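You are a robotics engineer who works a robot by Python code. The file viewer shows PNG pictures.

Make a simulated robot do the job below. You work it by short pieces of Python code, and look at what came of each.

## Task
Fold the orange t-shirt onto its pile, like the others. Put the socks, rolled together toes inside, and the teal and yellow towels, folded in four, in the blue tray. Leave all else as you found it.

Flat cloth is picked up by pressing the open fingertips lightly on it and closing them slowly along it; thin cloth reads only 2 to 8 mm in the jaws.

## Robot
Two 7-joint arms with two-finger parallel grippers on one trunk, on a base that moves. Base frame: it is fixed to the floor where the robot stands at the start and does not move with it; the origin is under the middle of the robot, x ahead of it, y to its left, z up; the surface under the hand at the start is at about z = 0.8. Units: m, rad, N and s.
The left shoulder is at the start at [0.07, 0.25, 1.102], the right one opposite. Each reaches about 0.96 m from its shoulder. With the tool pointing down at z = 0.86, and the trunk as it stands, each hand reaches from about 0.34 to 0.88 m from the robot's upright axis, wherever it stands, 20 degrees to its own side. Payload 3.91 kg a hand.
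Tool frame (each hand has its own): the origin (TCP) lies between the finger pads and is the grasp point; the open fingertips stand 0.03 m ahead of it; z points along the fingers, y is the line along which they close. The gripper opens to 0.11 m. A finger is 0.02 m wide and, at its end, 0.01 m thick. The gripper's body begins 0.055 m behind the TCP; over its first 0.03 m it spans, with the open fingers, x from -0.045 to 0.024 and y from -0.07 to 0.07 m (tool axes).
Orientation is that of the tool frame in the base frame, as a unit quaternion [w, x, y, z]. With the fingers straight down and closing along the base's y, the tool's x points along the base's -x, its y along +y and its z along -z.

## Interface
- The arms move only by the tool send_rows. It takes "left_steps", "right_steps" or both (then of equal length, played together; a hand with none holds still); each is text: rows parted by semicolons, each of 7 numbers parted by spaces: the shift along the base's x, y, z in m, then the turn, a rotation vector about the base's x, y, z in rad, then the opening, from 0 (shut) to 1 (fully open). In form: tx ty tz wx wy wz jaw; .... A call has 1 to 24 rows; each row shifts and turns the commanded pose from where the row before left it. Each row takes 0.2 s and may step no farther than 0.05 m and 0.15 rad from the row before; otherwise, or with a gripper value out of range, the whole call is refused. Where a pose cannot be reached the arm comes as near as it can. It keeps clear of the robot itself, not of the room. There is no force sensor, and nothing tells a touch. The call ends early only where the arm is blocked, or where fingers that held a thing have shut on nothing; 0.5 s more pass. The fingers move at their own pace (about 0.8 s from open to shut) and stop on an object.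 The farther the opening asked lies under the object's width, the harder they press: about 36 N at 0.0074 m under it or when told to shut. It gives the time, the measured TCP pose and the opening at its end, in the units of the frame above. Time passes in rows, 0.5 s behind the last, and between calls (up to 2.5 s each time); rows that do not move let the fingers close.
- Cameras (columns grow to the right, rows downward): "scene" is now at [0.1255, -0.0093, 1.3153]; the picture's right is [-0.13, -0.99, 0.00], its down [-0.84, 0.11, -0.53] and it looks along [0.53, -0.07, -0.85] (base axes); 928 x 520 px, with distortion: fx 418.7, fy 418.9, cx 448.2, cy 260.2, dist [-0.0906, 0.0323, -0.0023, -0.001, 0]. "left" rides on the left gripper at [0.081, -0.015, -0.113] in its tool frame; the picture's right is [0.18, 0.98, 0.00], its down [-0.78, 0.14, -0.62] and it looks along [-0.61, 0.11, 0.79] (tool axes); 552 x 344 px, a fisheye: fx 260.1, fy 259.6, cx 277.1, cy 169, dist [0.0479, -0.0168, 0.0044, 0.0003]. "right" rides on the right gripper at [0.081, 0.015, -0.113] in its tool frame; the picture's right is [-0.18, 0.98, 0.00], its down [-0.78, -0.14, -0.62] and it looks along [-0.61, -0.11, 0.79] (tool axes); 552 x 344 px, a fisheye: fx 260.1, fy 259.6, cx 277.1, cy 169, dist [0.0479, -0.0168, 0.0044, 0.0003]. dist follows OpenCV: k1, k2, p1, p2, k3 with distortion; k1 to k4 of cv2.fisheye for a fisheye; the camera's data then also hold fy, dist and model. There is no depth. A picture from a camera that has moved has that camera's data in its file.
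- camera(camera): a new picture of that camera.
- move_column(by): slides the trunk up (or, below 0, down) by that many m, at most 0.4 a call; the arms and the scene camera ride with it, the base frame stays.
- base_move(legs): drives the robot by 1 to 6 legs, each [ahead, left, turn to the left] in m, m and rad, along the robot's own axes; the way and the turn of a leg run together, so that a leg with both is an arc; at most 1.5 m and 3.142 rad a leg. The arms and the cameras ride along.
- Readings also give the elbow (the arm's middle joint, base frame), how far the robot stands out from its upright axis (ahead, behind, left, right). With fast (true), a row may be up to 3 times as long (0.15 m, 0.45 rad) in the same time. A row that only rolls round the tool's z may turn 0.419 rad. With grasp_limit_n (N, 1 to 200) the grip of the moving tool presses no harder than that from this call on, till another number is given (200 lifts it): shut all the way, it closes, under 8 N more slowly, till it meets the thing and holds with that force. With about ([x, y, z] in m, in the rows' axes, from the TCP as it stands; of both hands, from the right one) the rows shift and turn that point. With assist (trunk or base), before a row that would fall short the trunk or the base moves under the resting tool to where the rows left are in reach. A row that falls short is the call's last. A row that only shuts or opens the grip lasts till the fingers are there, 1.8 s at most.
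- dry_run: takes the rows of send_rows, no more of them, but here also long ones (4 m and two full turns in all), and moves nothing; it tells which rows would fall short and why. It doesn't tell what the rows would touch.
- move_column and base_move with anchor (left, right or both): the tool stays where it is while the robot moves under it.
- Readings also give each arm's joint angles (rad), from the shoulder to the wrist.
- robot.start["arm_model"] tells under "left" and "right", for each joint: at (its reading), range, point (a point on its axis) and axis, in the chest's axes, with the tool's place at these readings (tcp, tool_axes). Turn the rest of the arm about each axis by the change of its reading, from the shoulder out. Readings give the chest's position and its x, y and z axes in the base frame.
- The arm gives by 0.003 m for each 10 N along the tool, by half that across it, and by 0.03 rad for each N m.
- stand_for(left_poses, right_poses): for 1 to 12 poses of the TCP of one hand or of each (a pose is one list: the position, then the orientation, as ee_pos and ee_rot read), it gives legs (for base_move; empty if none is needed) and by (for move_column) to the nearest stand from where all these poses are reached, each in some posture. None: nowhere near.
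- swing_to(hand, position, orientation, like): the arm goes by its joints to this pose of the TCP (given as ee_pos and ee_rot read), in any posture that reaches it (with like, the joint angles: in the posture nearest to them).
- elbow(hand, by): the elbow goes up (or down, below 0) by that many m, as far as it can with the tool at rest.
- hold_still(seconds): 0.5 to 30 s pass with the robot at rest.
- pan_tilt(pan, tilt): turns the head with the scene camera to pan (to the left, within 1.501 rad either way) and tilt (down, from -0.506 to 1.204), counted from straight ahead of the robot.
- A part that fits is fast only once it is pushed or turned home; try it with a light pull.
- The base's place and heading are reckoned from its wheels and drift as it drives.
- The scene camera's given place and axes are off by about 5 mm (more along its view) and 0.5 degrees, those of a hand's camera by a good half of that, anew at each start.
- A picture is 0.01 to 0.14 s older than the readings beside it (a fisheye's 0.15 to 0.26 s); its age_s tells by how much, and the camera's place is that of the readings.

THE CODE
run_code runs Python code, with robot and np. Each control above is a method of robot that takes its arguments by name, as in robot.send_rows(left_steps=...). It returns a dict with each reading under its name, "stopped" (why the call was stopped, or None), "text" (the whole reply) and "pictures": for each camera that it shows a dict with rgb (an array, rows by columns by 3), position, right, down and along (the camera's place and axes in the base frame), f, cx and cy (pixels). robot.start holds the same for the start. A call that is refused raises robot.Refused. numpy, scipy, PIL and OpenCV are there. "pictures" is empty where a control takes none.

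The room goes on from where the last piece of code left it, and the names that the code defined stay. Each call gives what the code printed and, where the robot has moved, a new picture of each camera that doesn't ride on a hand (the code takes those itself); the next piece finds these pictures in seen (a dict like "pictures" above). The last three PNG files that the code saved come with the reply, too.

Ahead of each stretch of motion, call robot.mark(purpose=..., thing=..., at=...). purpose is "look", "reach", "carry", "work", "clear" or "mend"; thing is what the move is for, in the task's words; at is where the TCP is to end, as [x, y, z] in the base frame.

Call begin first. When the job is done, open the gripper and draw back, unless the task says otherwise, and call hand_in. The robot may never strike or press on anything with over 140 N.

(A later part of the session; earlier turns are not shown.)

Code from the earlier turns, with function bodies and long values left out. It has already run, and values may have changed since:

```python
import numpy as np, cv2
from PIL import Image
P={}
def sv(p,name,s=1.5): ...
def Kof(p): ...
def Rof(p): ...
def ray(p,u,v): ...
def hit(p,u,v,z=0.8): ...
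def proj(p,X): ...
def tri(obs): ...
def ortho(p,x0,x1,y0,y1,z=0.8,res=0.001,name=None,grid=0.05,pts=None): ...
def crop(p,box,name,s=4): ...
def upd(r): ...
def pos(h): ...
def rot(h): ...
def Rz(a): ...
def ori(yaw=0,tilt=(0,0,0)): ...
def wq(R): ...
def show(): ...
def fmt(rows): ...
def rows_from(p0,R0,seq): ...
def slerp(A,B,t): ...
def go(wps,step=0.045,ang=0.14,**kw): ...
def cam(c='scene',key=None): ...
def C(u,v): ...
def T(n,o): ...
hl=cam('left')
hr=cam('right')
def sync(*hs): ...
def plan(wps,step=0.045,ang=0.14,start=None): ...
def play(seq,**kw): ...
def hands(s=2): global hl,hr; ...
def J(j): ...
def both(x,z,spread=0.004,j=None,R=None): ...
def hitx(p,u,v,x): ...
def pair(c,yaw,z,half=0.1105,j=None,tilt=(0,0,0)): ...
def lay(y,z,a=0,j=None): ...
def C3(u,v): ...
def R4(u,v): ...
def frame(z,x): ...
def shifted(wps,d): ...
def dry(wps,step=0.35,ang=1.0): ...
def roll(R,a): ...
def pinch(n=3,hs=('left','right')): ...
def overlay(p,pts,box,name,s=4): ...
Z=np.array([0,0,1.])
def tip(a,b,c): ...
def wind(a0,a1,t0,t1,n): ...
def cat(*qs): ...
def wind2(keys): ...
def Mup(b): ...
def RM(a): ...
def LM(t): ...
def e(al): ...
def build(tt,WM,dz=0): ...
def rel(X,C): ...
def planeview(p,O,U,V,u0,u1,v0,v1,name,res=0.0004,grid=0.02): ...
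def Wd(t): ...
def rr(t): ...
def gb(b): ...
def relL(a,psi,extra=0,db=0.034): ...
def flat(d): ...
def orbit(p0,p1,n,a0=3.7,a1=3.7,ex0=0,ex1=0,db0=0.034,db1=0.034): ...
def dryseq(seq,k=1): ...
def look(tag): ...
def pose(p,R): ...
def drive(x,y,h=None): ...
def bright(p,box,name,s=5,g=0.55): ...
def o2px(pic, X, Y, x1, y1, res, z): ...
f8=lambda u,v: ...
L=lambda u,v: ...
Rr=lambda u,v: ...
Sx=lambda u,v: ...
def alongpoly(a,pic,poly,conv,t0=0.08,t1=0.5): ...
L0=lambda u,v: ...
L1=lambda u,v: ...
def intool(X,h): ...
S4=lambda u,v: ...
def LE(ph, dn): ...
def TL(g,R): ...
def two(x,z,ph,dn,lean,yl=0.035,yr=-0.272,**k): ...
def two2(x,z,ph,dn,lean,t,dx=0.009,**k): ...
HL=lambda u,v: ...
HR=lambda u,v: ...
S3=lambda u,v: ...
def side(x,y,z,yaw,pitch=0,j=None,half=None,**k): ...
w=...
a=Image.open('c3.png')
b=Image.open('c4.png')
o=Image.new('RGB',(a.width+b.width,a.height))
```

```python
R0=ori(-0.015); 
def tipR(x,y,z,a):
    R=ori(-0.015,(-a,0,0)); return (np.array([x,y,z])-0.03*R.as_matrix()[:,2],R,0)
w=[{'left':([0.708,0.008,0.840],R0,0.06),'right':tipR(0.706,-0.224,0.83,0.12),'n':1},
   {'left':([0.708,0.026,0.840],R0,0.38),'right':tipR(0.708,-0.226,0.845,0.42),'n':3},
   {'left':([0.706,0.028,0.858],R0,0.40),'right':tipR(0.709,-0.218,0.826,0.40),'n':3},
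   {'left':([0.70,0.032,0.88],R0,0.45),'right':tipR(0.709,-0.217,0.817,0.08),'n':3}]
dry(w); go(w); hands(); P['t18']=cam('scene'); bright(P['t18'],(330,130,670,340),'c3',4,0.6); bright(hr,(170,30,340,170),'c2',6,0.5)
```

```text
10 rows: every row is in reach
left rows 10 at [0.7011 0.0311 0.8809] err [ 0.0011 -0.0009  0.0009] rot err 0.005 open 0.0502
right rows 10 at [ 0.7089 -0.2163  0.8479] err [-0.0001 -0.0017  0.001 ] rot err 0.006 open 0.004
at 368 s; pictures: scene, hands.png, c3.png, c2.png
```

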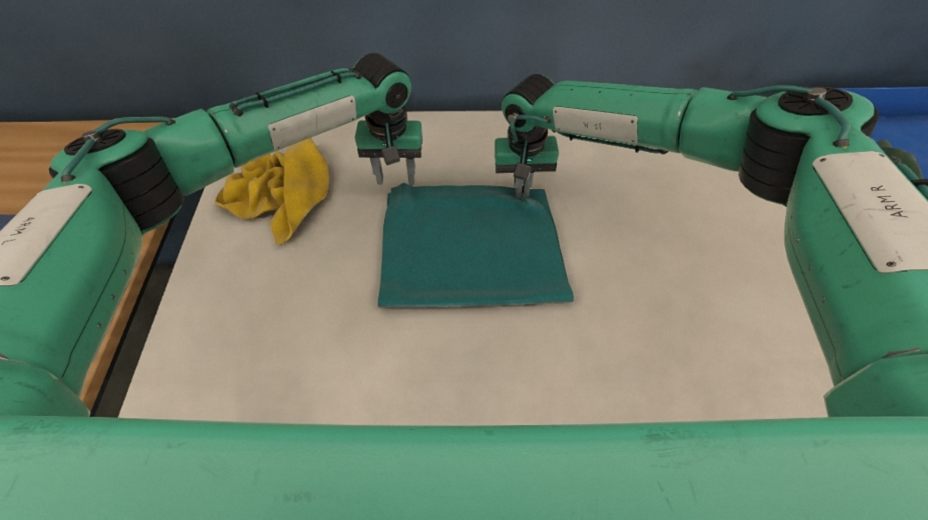

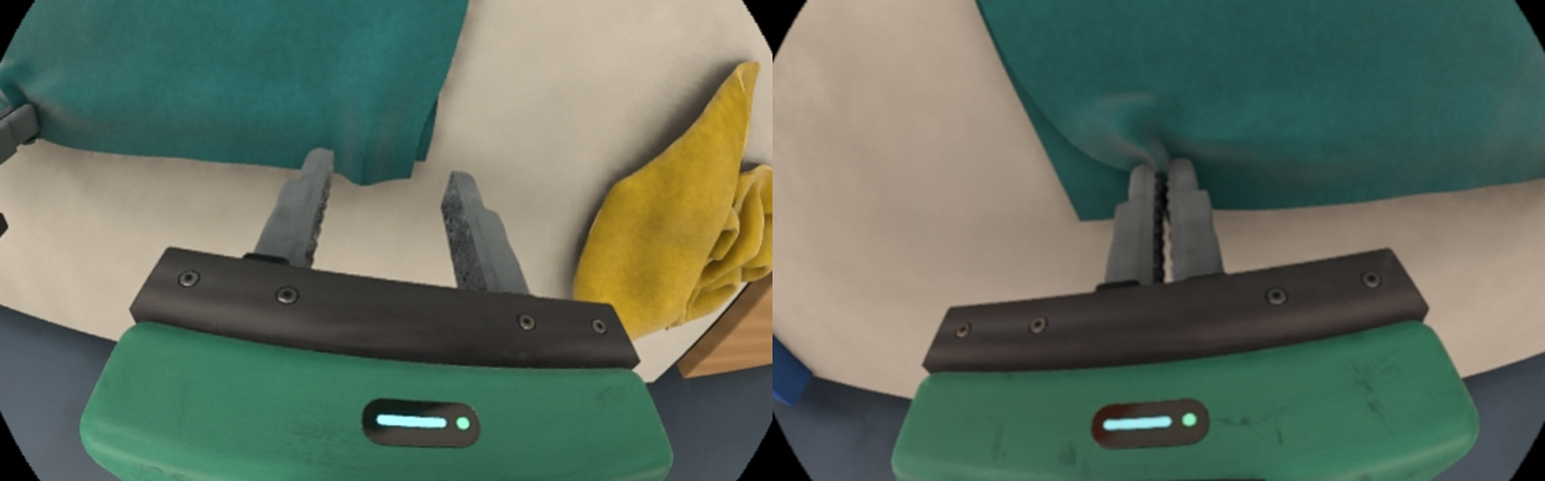

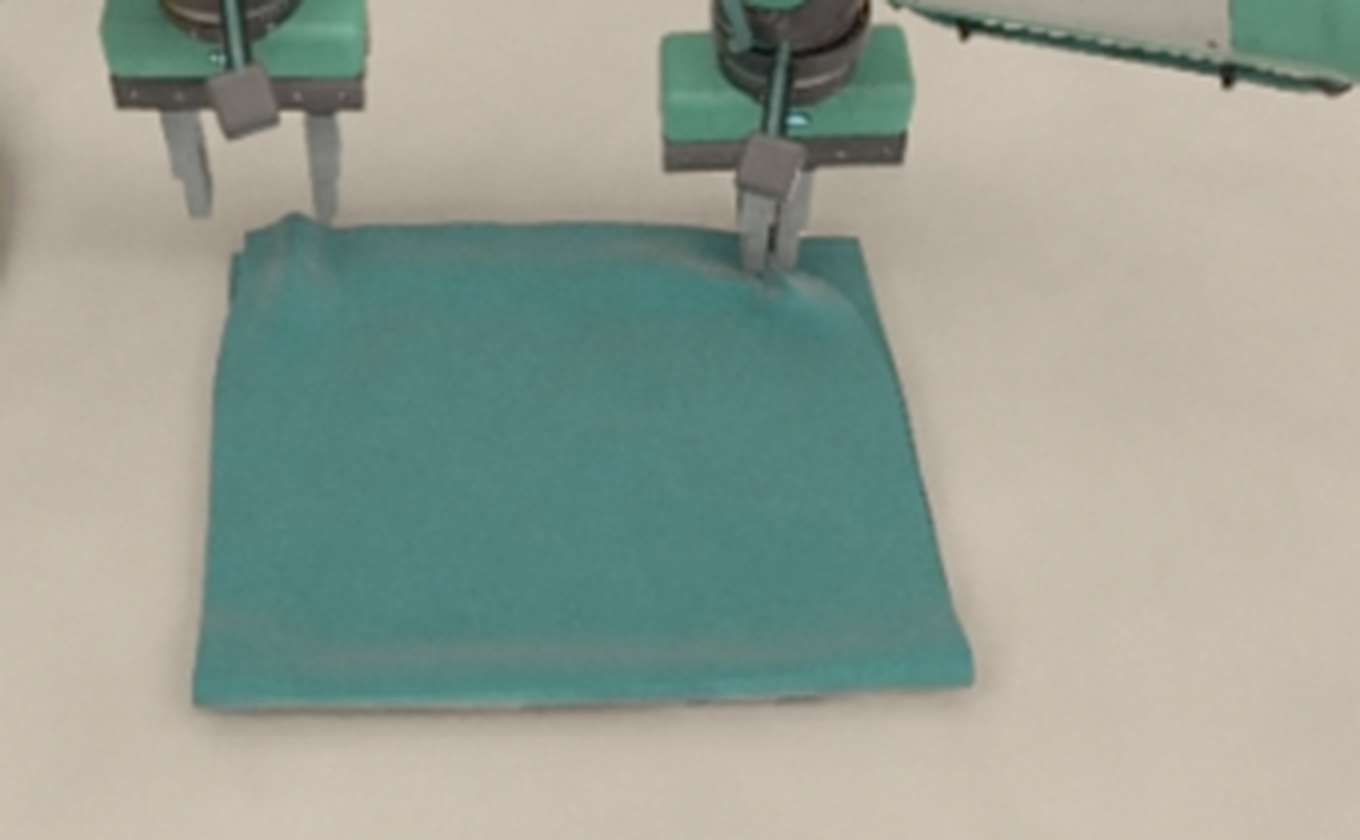

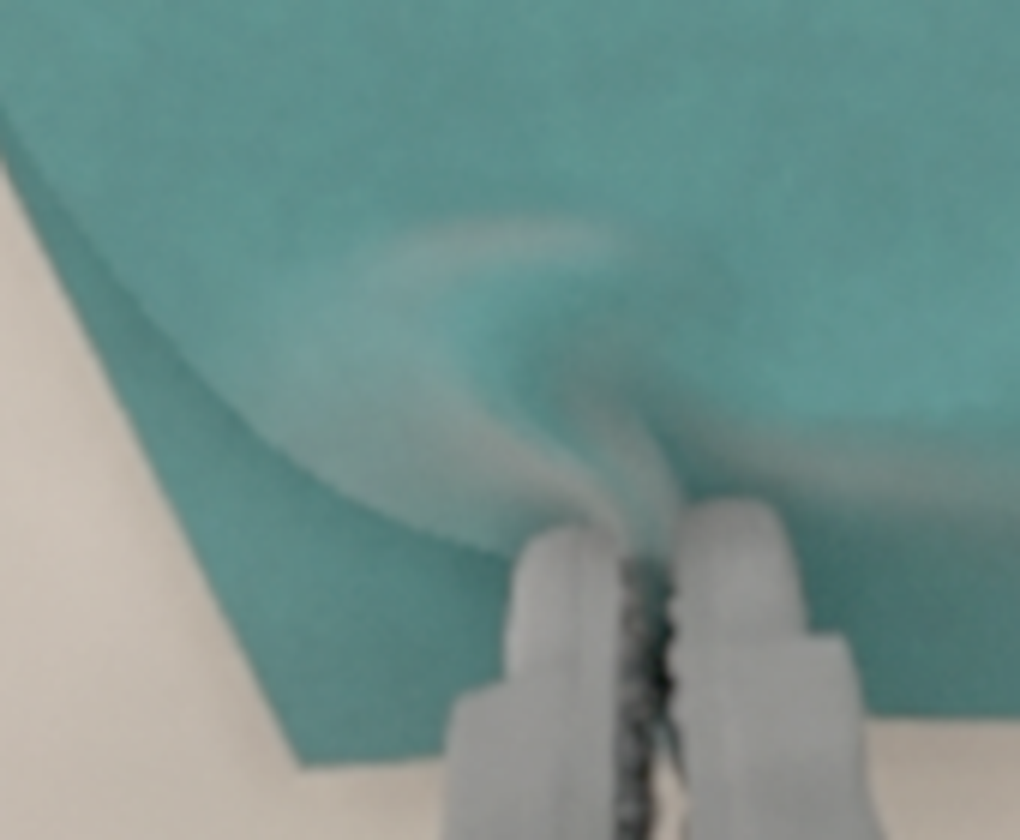

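```python
R0=ori(-0.015)
robot.mark(purpose='clear',thing='teal towel',at=[0.70,-0.20,0.89])
w=[{'right':([0.708,-0.236,0.848],R0,0.42),'n':4},{'right':([0.705,-0.237,0.868],R0,0.45),'n':1},{'right':([0.695,-0.215,0.895],R0,0.5),'n':1}]
go(w); hands(); P['t19']=cam('scene'); bright(P['t19'],(330,130,670,340),'c3',4,0.6); bright(hr,(150,20,340,170),'c2',6,0.5)
```

```text
right rows 6 at [ 0.6944 -0.2154  0.8951] err [-0.0006 -0.0004  0.0001] rot err 0.007 open 0.055
at 369 s; pictures: scene, hands.png, c3.png, c2.png
```

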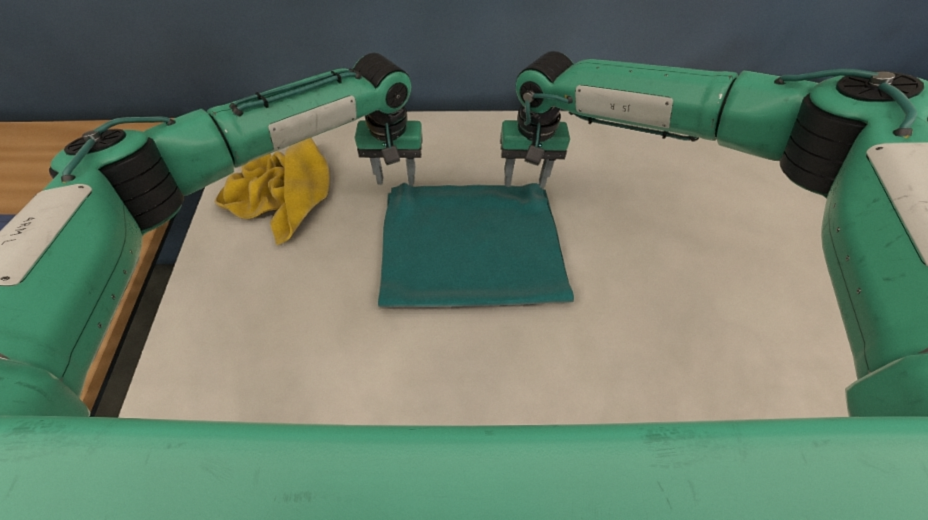

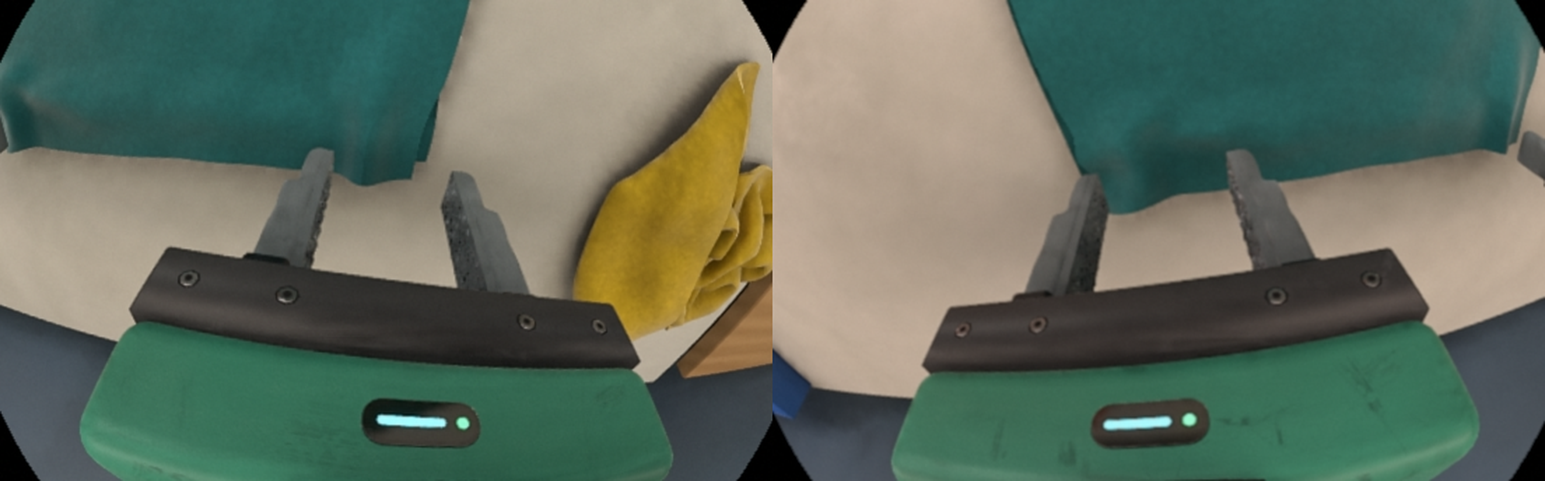

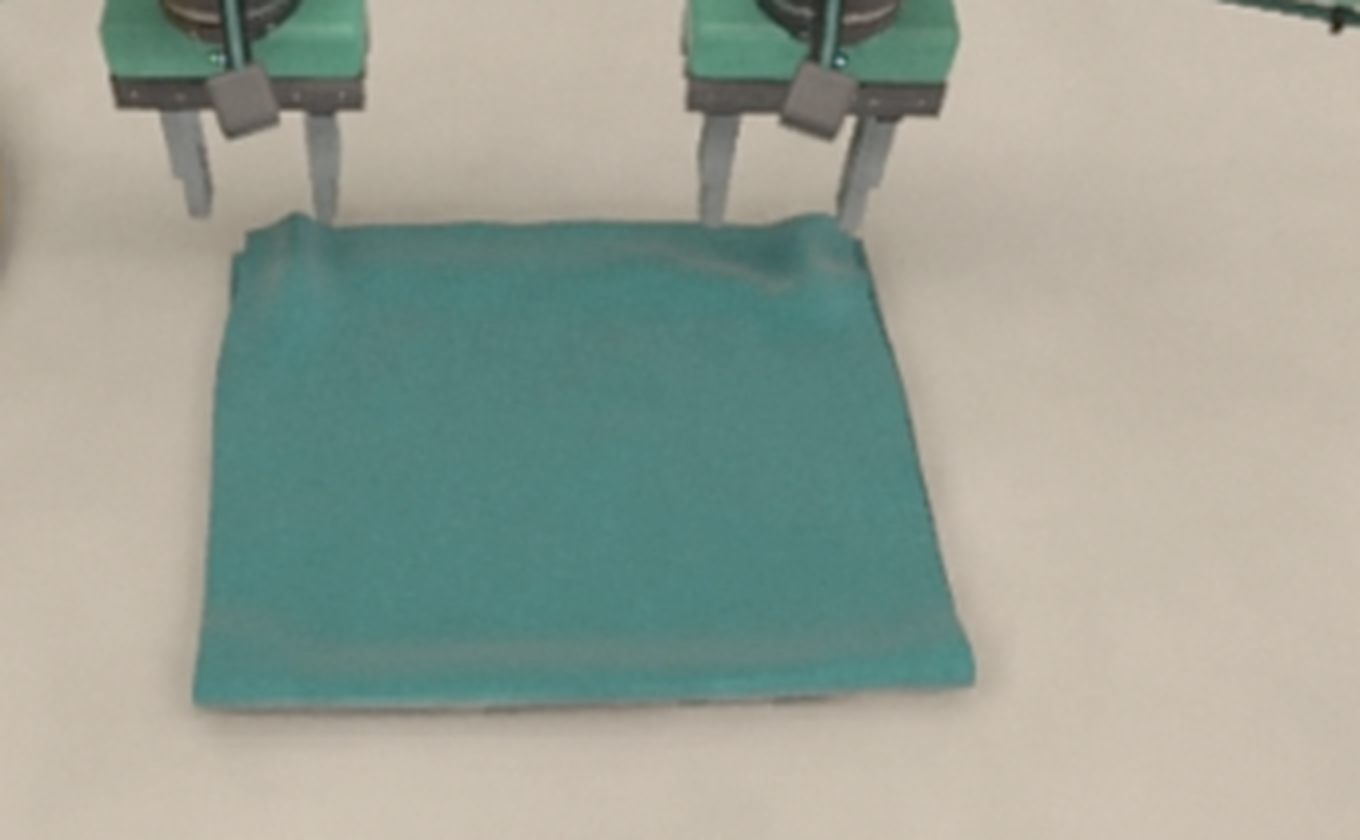

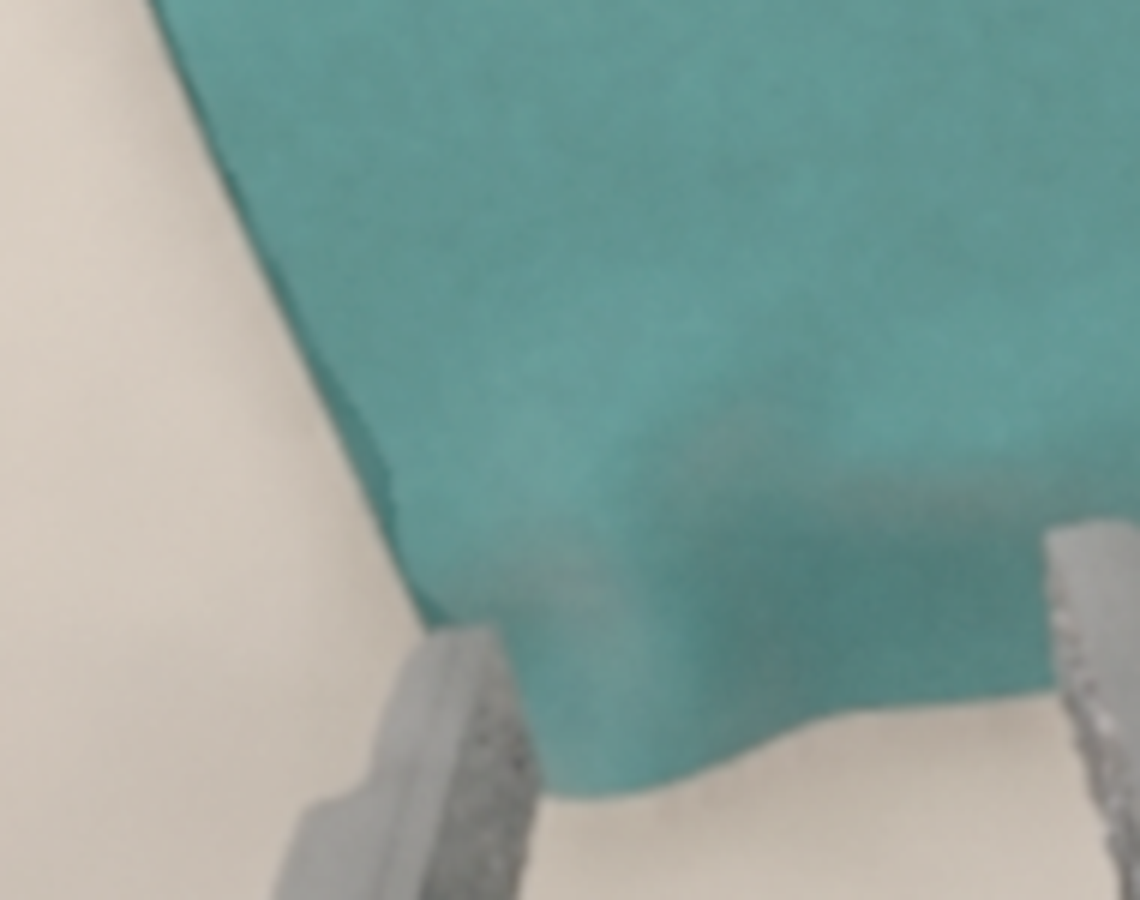

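```python
s=P['t19']; S3=lambda u,v:(s,330+u/4,130+v/4)
q={nm:hit(*S3(*uv),z) for nm,uv,z in [('NL',(194,700),.812),('NR',(975,682),.812),('FL',(233,253),.805),('FR',(862,240),.805),('ML',(214,400),.809),('MR',(907,400),.809),('FM',(560,224),.81)]}
for k in q: print(k,np.round(q[k],4))
n_=(q['NL']+q['NR'])/2; f_=(q['FL']+q['FR'])/2; print(n_,f_,(q['ML']+q['MR'])/2)
yaw=np.arctan2(*(f_-n_)[[1,0]]); print(yaw)
c=(n_+f_)[:2]/2+[0.0,0.002]; print(c)
def pr2(c,yaw,z,half,j,pitch=0,**k):
    d=np.array([np.cos(yaw),np.sin(yaw),0]); R=ori(yaw,-d*pitch); cc=np.array([*c,z])
    return dict({'left':(cc-half*d,R,j),'right':(cc+half*d+0.004*Z,R,j)},**k)
HF=0.102
w=[{'left':([0.56,-0.02,0.89],ori(yaw),0.55),'right':([0.695,-0.185,0.895],ori(yaw),0.55)},pr2(c,yaw,0.87,HF,0.55)]
dry(w+[pr2(c,yaw,0.836,HF,0.55),pr2(c,yaw,1.0,HF,0),pr2([0.55,-0.13],-0.8,1.08,HF,0),pr2([0.58,-0.15],-np.pi/2,1.09,HF,0)])
```

```text
NL [0.4561 0.0467 0.812 ]
NR [ 0.4669 -0.2939  0.812 ]
FL [0.7172 0.0527 0.805 ]
FR [ 0.7295 -0.2762  0.805 ]
ML [0.6193 0.0531 0.809 ]
MR [ 0.6223 -0.2847  0.809 ]
FM [ 0.734  -0.1173  0.81  ]
[ 0.46153276 -0.12362041  0.812     ] [ 0.72333127 -0.11173799  0.805     ] [ 0.62080991 -0.11581527  0.809     ]
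0.04535651682406804
[ 0.59243201 -0.1156792 ]
6 rows: every row is in reach
at 369 s; pictures: scene
```

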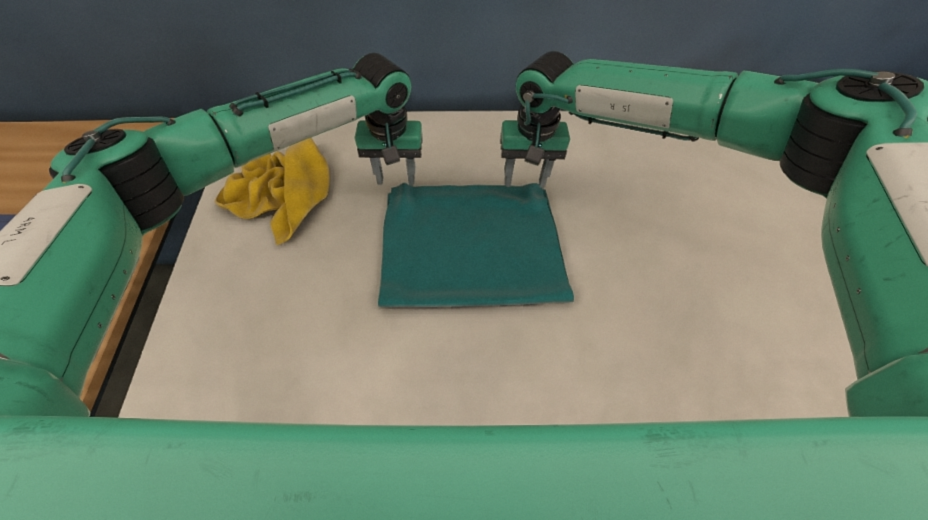

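```python
robot.mark(purpose='reach',thing='teal towel',at=[0.49,-0.12,0.836])
go(w); hands(); P['t20']=cam('scene')
def tealmask(im):
    im=im.astype(int); return (im[...,1]>im[...,0]+25)&(im[...,2]>im[...,0]+20)&(np.abs(im[...,1]-im[...,2])<22)
for h,pic in (('left',hl),('right',hr)):
    im=ortho(pic,0.44,0.76,-0.35,0.12,0.81,0.001,'o_'+h,0.05,pts=[pos(h)[:2]]); mk=tealmask(im)
    for x in (0.50,0.52,0.60,0.64,0.68):
        r_=mk[int((0.76-x)/0.001)]; i=np.where(r_)[0]
        if len(i): print(h,x,round(0.12-i[0]*0.001,3),round(0.12-i[-1]*0.001,3),'mid',round(0.12-(i[0]+i[-1])*0.0005,4))
```

```text
left rows 7 at [ 0.4914 -0.1205  0.8702] err [ 0.0009 -0.0002  0.0002] rot err 0.006 open 0.0611
right rows 7 at [ 0.6943 -0.1116  0.8743] err [-0.     -0.0005  0.0003] rot err 0.001 open 0.061
left 0.5 0.044 -0.286 mid -0.121
left 0.52 0.045 -0.284 mid -0.1195
left 0.6 -0.267 -0.28 mid -0.2735
left 0.68 0.048 -0.15 mid -0.051
right 0.6 -0.174 -0.275 mid -0.2245
right 0.64 0.064 -0.272 mid -0.104
right 0.68 0.059 -0.266 mid -0.1035
at 371 s; pictures: scene, hands.png, o_left.png, o_right.png
```

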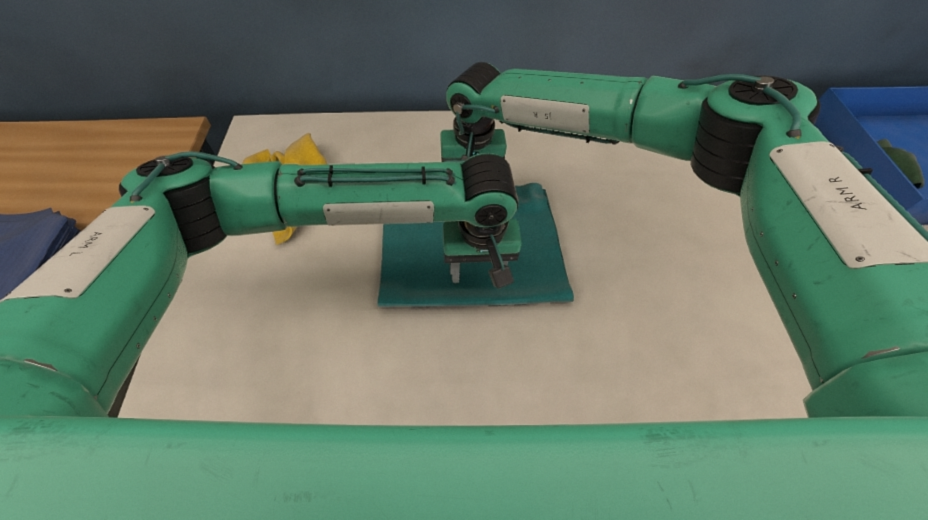

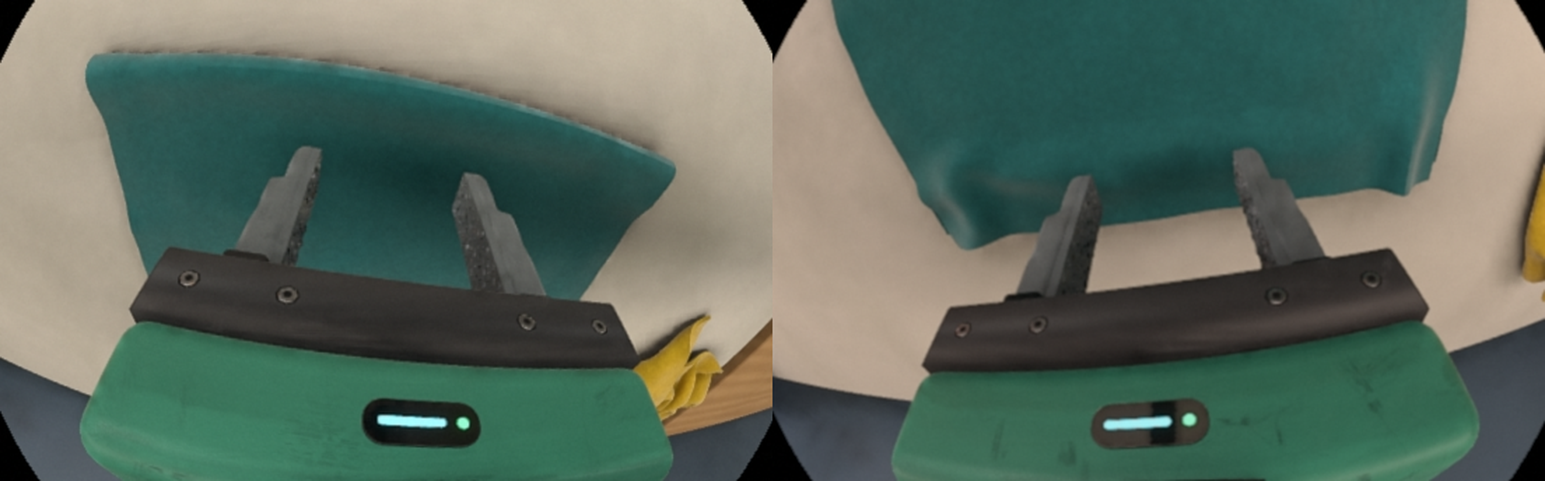

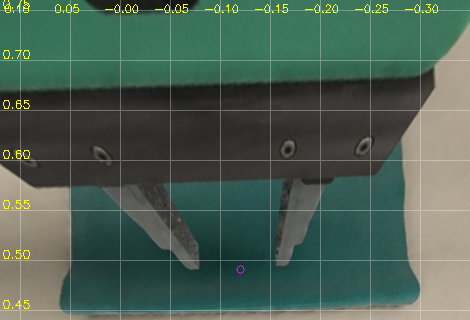

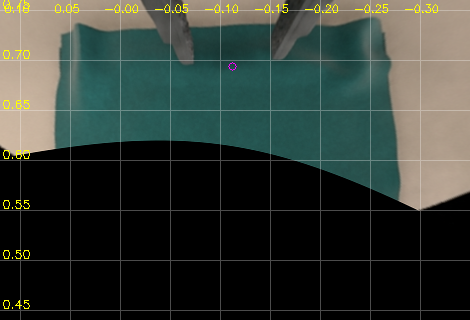

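```python
c=np.array([0.593,-0.1133]); yaw=0.065
robot.mark(purpose='work',thing='teal towel',at=[0.49,-0.12,1.05])
go([pr2(c,yaw,0.848,HF,0.55,n=1),pr2(c,yaw,0.8365,HF,0.55,n=2)])
go([pr2(c,yaw,0.8365,HF,0.0,n=5),pr2(c,yaw,0.8365,HF,0.0,n=1)])
go([pr2(c,yaw,0.90,HF,0.0,n=3)])
hands(); P['t21']=cam('scene')
```

```text
left rows 3 at [ 0.4916 -0.1211  0.8378] err [ 0.0004 -0.0012  0.0013] rot err 0.005 open 0.0602
right rows 3 at [ 0.6943 -0.1071  0.8416] err [-0.0005 -0.0004  0.0011] rot err 0.005 open 0.061
left rows 6 at [ 0.4918 -0.1207  0.838 ] err [ 0.0006 -0.0008  0.0015] rot err 0.009 open 0.0086
right rows 6 at [ 0.6941 -0.1072  0.8419] err [-0.0007 -0.0005  0.0014] rot err 0.006 open 0.0088
left rows 3 at [ 0.4919 -0.121   0.9008] err [ 0.0007 -0.0011  0.0008] rot err 0.007 open 0.0085
right rows 3 at [ 0.6943 -0.1079  0.9047] err [-0.0005 -0.0012  0.0007] rot err 0.006 open 0.0086
at 377 s; pictures: scene, hands.png
```

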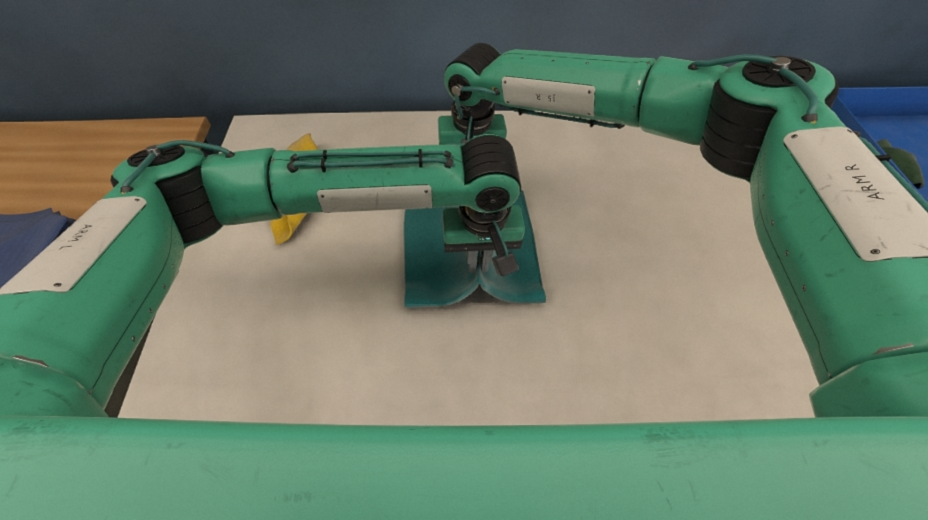

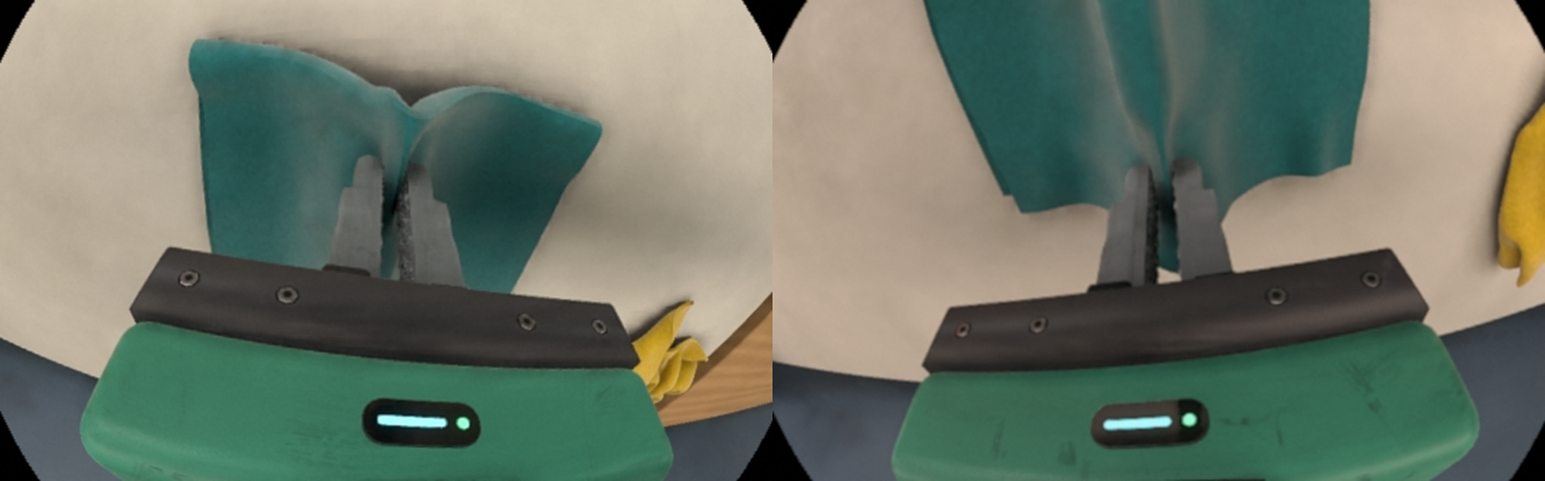

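```python
w=[pr2(c,yaw,1.0,HF,0.0,step=0.035),pr2([0.60,-0.15],-0.75,1.07,HF,0),pr2([0.60,-0.19],-np.pi/2,1.10,HF,0)]
dry(w)
robot.mark(purpose='carry',thing='teal towel',at=[0.60,-1.18,1.10])
go(w); show(); hands(); P['t22']=cam('scene')
```

```text
5 rows: every row is in reach
left rows 15 at [ 0.6001 -0.0914  1.101 ] err [ 0.0001 -0.0034  0.001 ] rot err 0.009 open 0.0078
right rows 15 at [ 0.5991 -0.2933  1.1044] err [-0.0009 -0.0013  0.0004] rot err 0.006 open 0.0082
left [ 0.6001 -0.0914  1.101 ] z [-0.    -0.008 -1.   ] y [ 1.    -0.003  0.   ] open 0.0078 q [1.515, 0.243, -1.379, 1.529, 1.508, -1.735, -0.305] elb [0.466, 0.2541, 1.231]
right [ 0.5991 -0.2933  1.1044] z [ 0.     0.006 -1.   ] y [1. 0. 0.] open 0.0082 q [1.799, 0.777, -1.751, 1.775, -1.417, 1.515, -0.583] elb [0.3738, -0.591, 1.313]
base [0.0073, -0.0758, 0.011] chest [0.0123, -0.0793, 1.2486] t 380.8 stopped None
at 382 s; pictures: scene, hands.png
```

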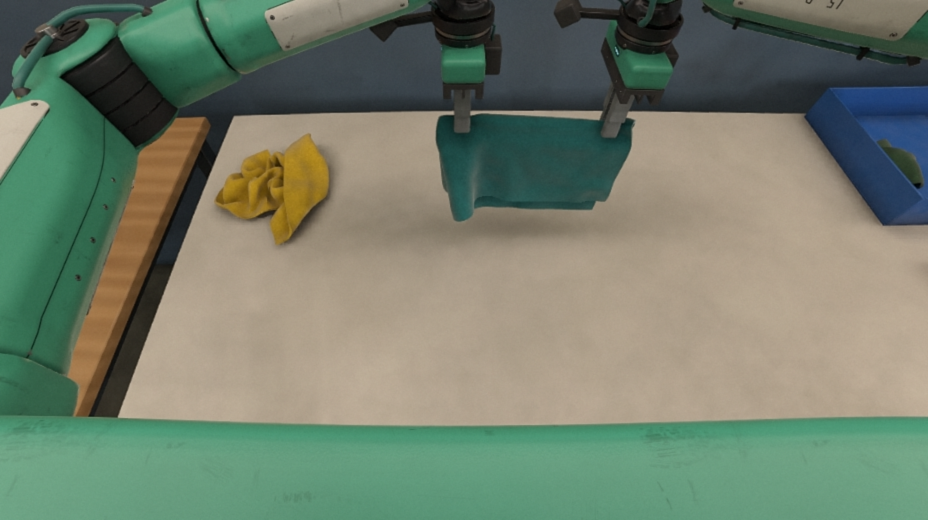

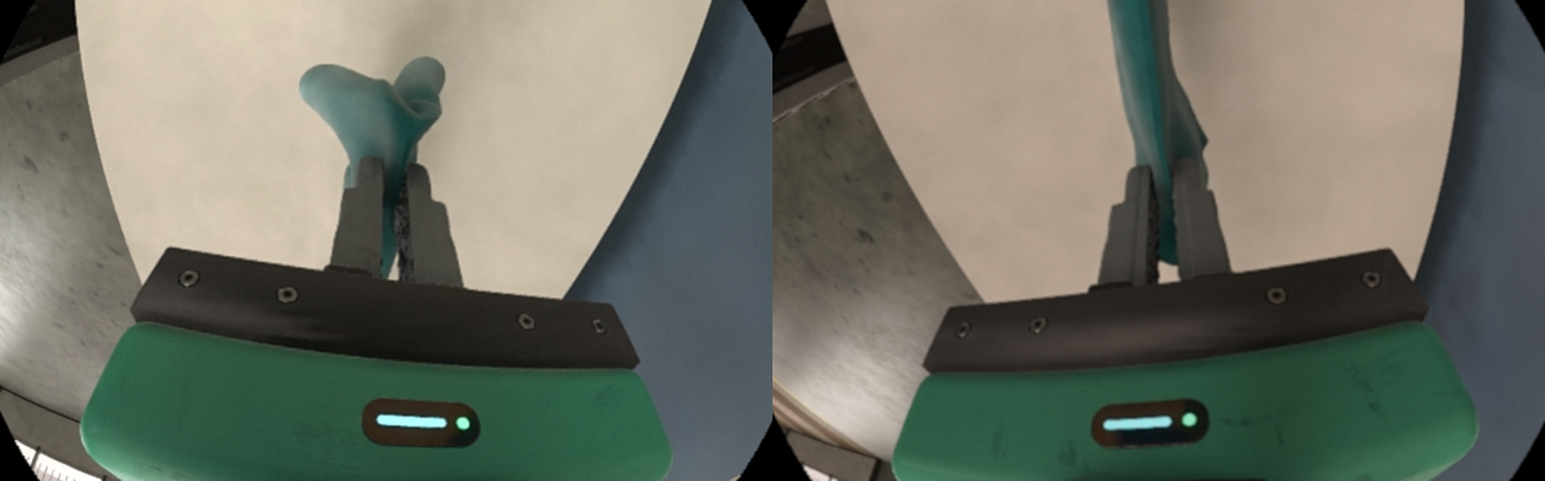

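```python
drive(0.012,-1.185,0.0)
P['t23']=cam('scene'); hands()
```

```text
left [ 0.5876 -1.1974  1.1006] z [-0.    -0.008 -1.   ] y [ 1.    -0.006  0.   ] open 0.0078 q [1.515, 0.244, -1.379, 1.531, 1.506, -1.735, -0.305] elb [0.4551, -0.851, 1.2301]
right [ 0.5851 -1.3995  1.1045] z [-0.001  0.004 -1.   ] y [ 1.    -0.006 -0.001] open 0.0082 q [1.799, 0.777, -1.751, 1.775, -1.415, 1.515, -0.583] elb [0.3581, -1.696, 1.313]
base [-0.0061, -1.1791, 0.002] chest [-0.0004, -1.1823, 1.2486] t 389.0 stopped None
at 390 s; pictures: scene, hands.png
```

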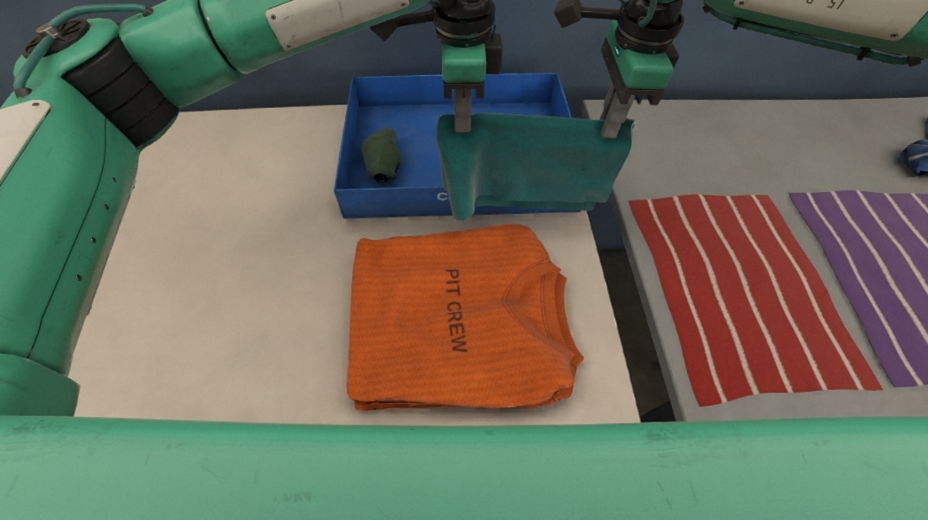

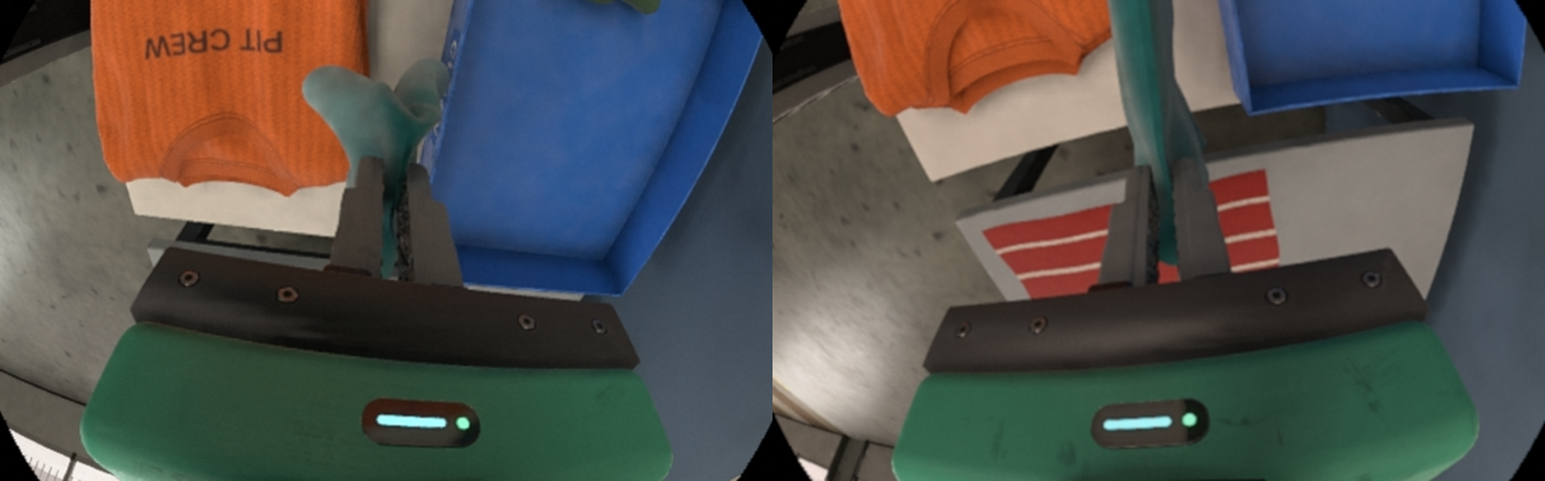

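```python
s=P['t23']
print([np.round(hit(s,u,v,0.886),3) for u,v in [(334,190),(352,77),(557,73)]], np.round(hit(s,343,218,0.8),3), np.round(hit(*HR(1252,113),0.886),3),np.round(hit(*HR(1519,88),0.886),3),'sock',np.round(hit(s,400,160,0.83),3))
def lay(x,z,p,j=0.0,yc=-1.28,half=0.1015,**k):   # x,z of the fingertips; p>0: fingers point ahead
    R=ori(-np.pi/2,(0,-p,0)); c=np.array([x,yc,z])-0.03*R.as_matrix()[:,2]
    return dict({'left':(c+[0,half,0],R,j),'right':(c+[0,-half,0.004],R,j)},**k)
for X in (0.90,0.88,0.86):
    print(X,end=' '); dry([lay(0.75,1.08,0.45),lay(X,1.0,0.8),lay(X,0.93,0.8),lay(X-0.05,0.88,0.75),lay(0.775,0.835,0.6)])
```

```text
[array([ 0.641, -0.97 ,  0.886]), array([ 0.991, -0.957,  0.886]), array([ 1.008, -1.435,  0.886])] [ 0.644 -0.968  0.8  ] [ 0.664 -1.44   0.886] [ 1.016 -1.428  0.886] sock [ 0.776 -1.078  0.83 ]
0.9 5 rows: every row is in reach
0.88 5 rows: every row is in reach
0.86 5 rows: every row is in reach
at 390 s; pictures: scene
```

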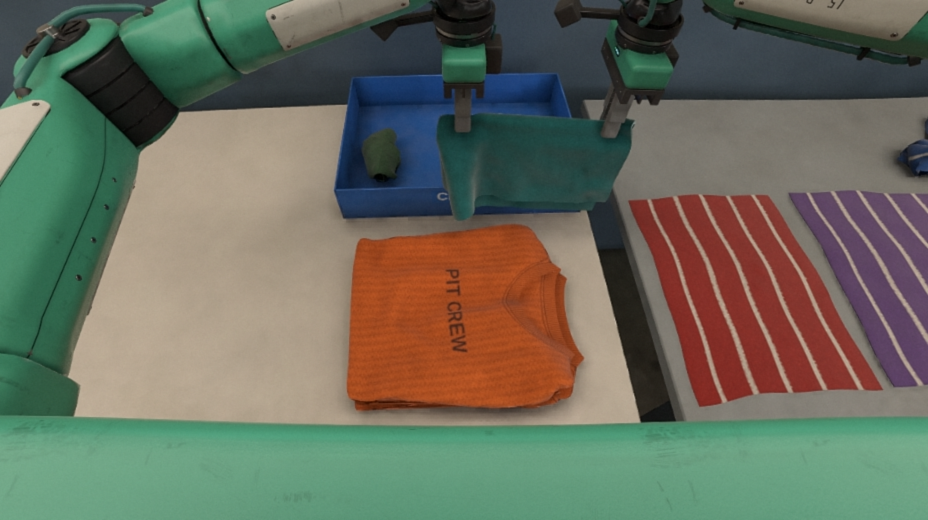

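```python
def lay(x,z,p,j=0.0,yc=-1.265,half=0.1012,yw=0.035,**k):
    R=Rz(yw)*ori(-np.pi/2,(0,-p,0)); v=np.array([-np.sin(yw),np.cos(yw),0]); c=np.array([x,yc+(x-0.8)*yw,z])-0.03*R.as_matrix()[:,2]
    return dict({'left':(c+half*v,R,j),'right':(c-half*v+0.004*Z,R,j)},**k)
w=[lay(0.75,1.075,0.45),lay(0.885,1.0,0.78),lay(0.90,0.935,0.8,step=0.025),lay(0.855,0.885,0.75,step=0.025),lay(0.815,0.85,0.62,step=0.02),lay(0.79,0.826,0.5,step=0.015)]
dry(w)
robot.mark(purpose='carry',thing='teal towel',at=[0.772,-1.164,0.852])
go(w); P['t24']=cam('scene'); hands(); bright(P['t24'],(330,50,620,230),'c3',4,0.6)
```

```text
14 rows: every row is in reach
left rows 20 at [ 0.7728 -1.1659  0.8557] err [ 0.0007 -0.0012  0.0034] rot err 0.020 open 0.0074
right rows 20 at [ 0.7801 -1.3639  0.8602] err [0.0009 0.0031 0.0039] rot err 0.015 open 0.0077
at 395 s; pictures: scene, hands.png, c3.png
```

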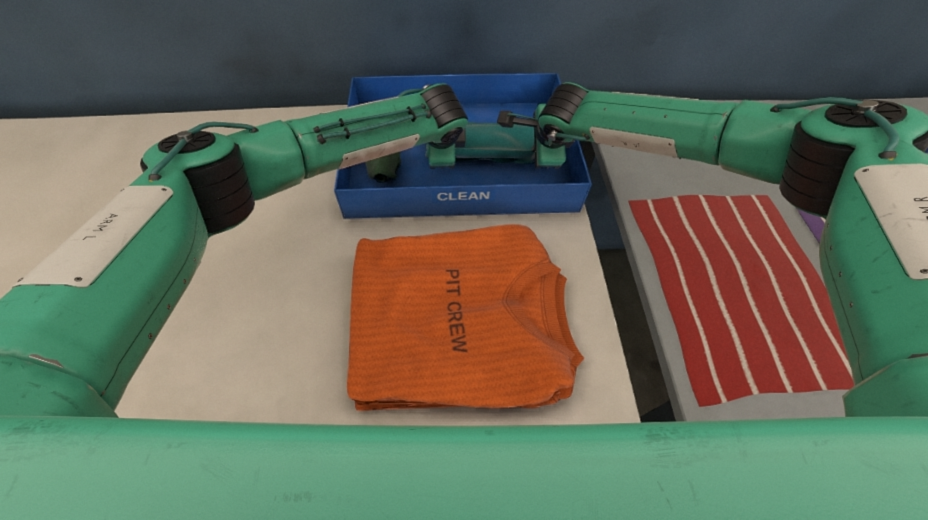

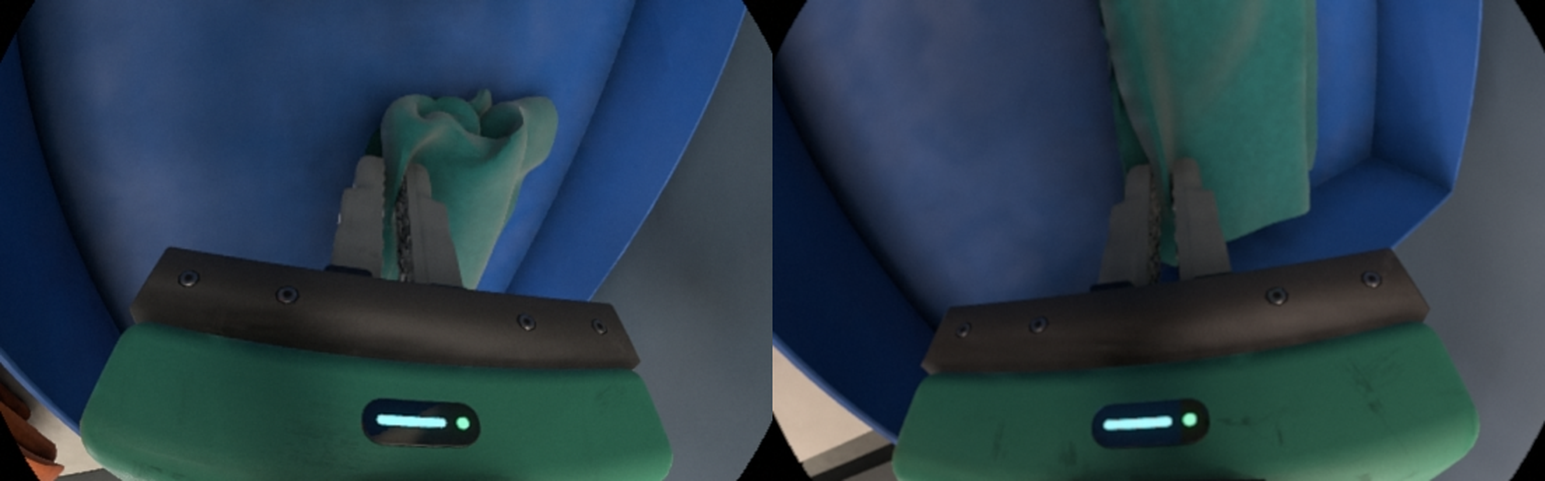

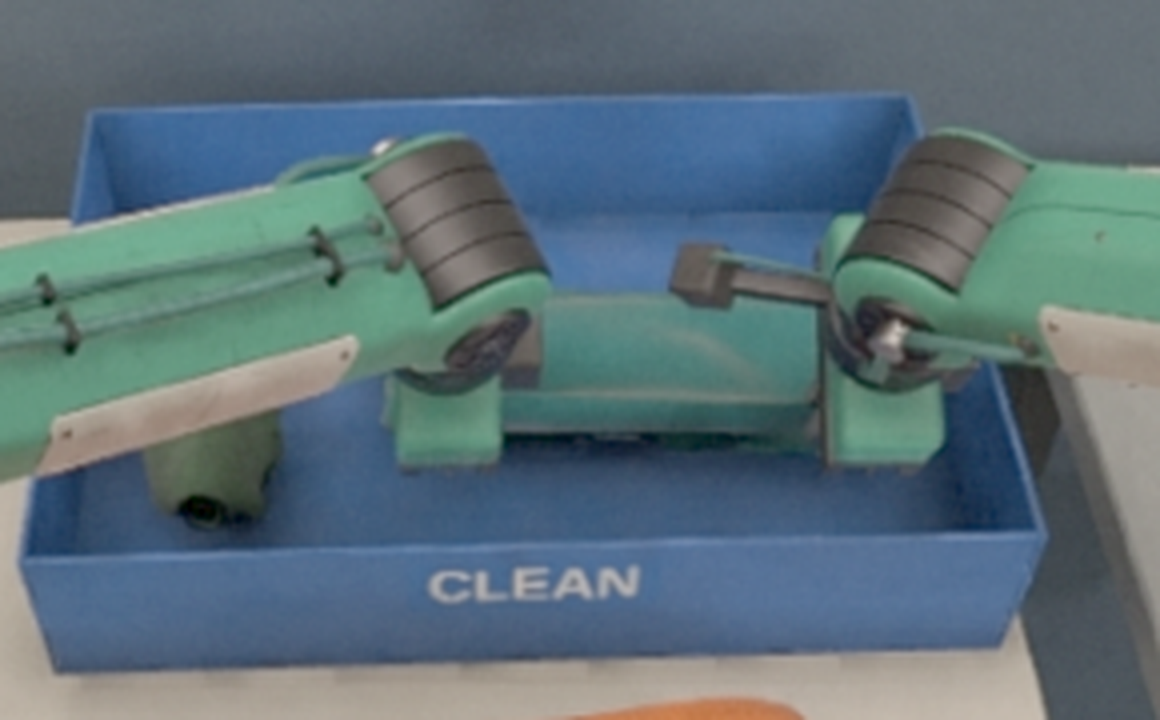

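```python
bright(hl,(220,40,420,220),'c1',5,0.45); bright(hr,(200,0,420,210),'c2',5,0.45)
for q in [(555,100),(545,160),(480,285),(487,90)]: print('L',q,np.round(hit(*HL(*q),0.82),3))
for q in [(1308,212),(1316,165),(1318,10),(1105,10),(1122,150)]: print('R',q,np.round(hit(*HR(*q),0.815),3))
```

```text
L (555, 100) [ 0.902 -1.121  0.82 ]
L (545, 160) [ 0.919 -1.164  0.82 ]
L (480, 285) [ 0.912 -1.283  0.82 ]
L (487, 90) [ 0.84  -1.121  0.82 ]
R (1308, 212) [ 0.919 -1.444  0.815]
R (1316, 165) [ 0.925 -1.406  0.815]
R (1318, 10) [ 0.925 -1.299  0.815]
R (1105, 10) [ 0.792 -1.285  0.815]
R (1122, 150) [ 0.786 -1.349  0.815]
at 395 s; pictures: c1.png, c2.png
```

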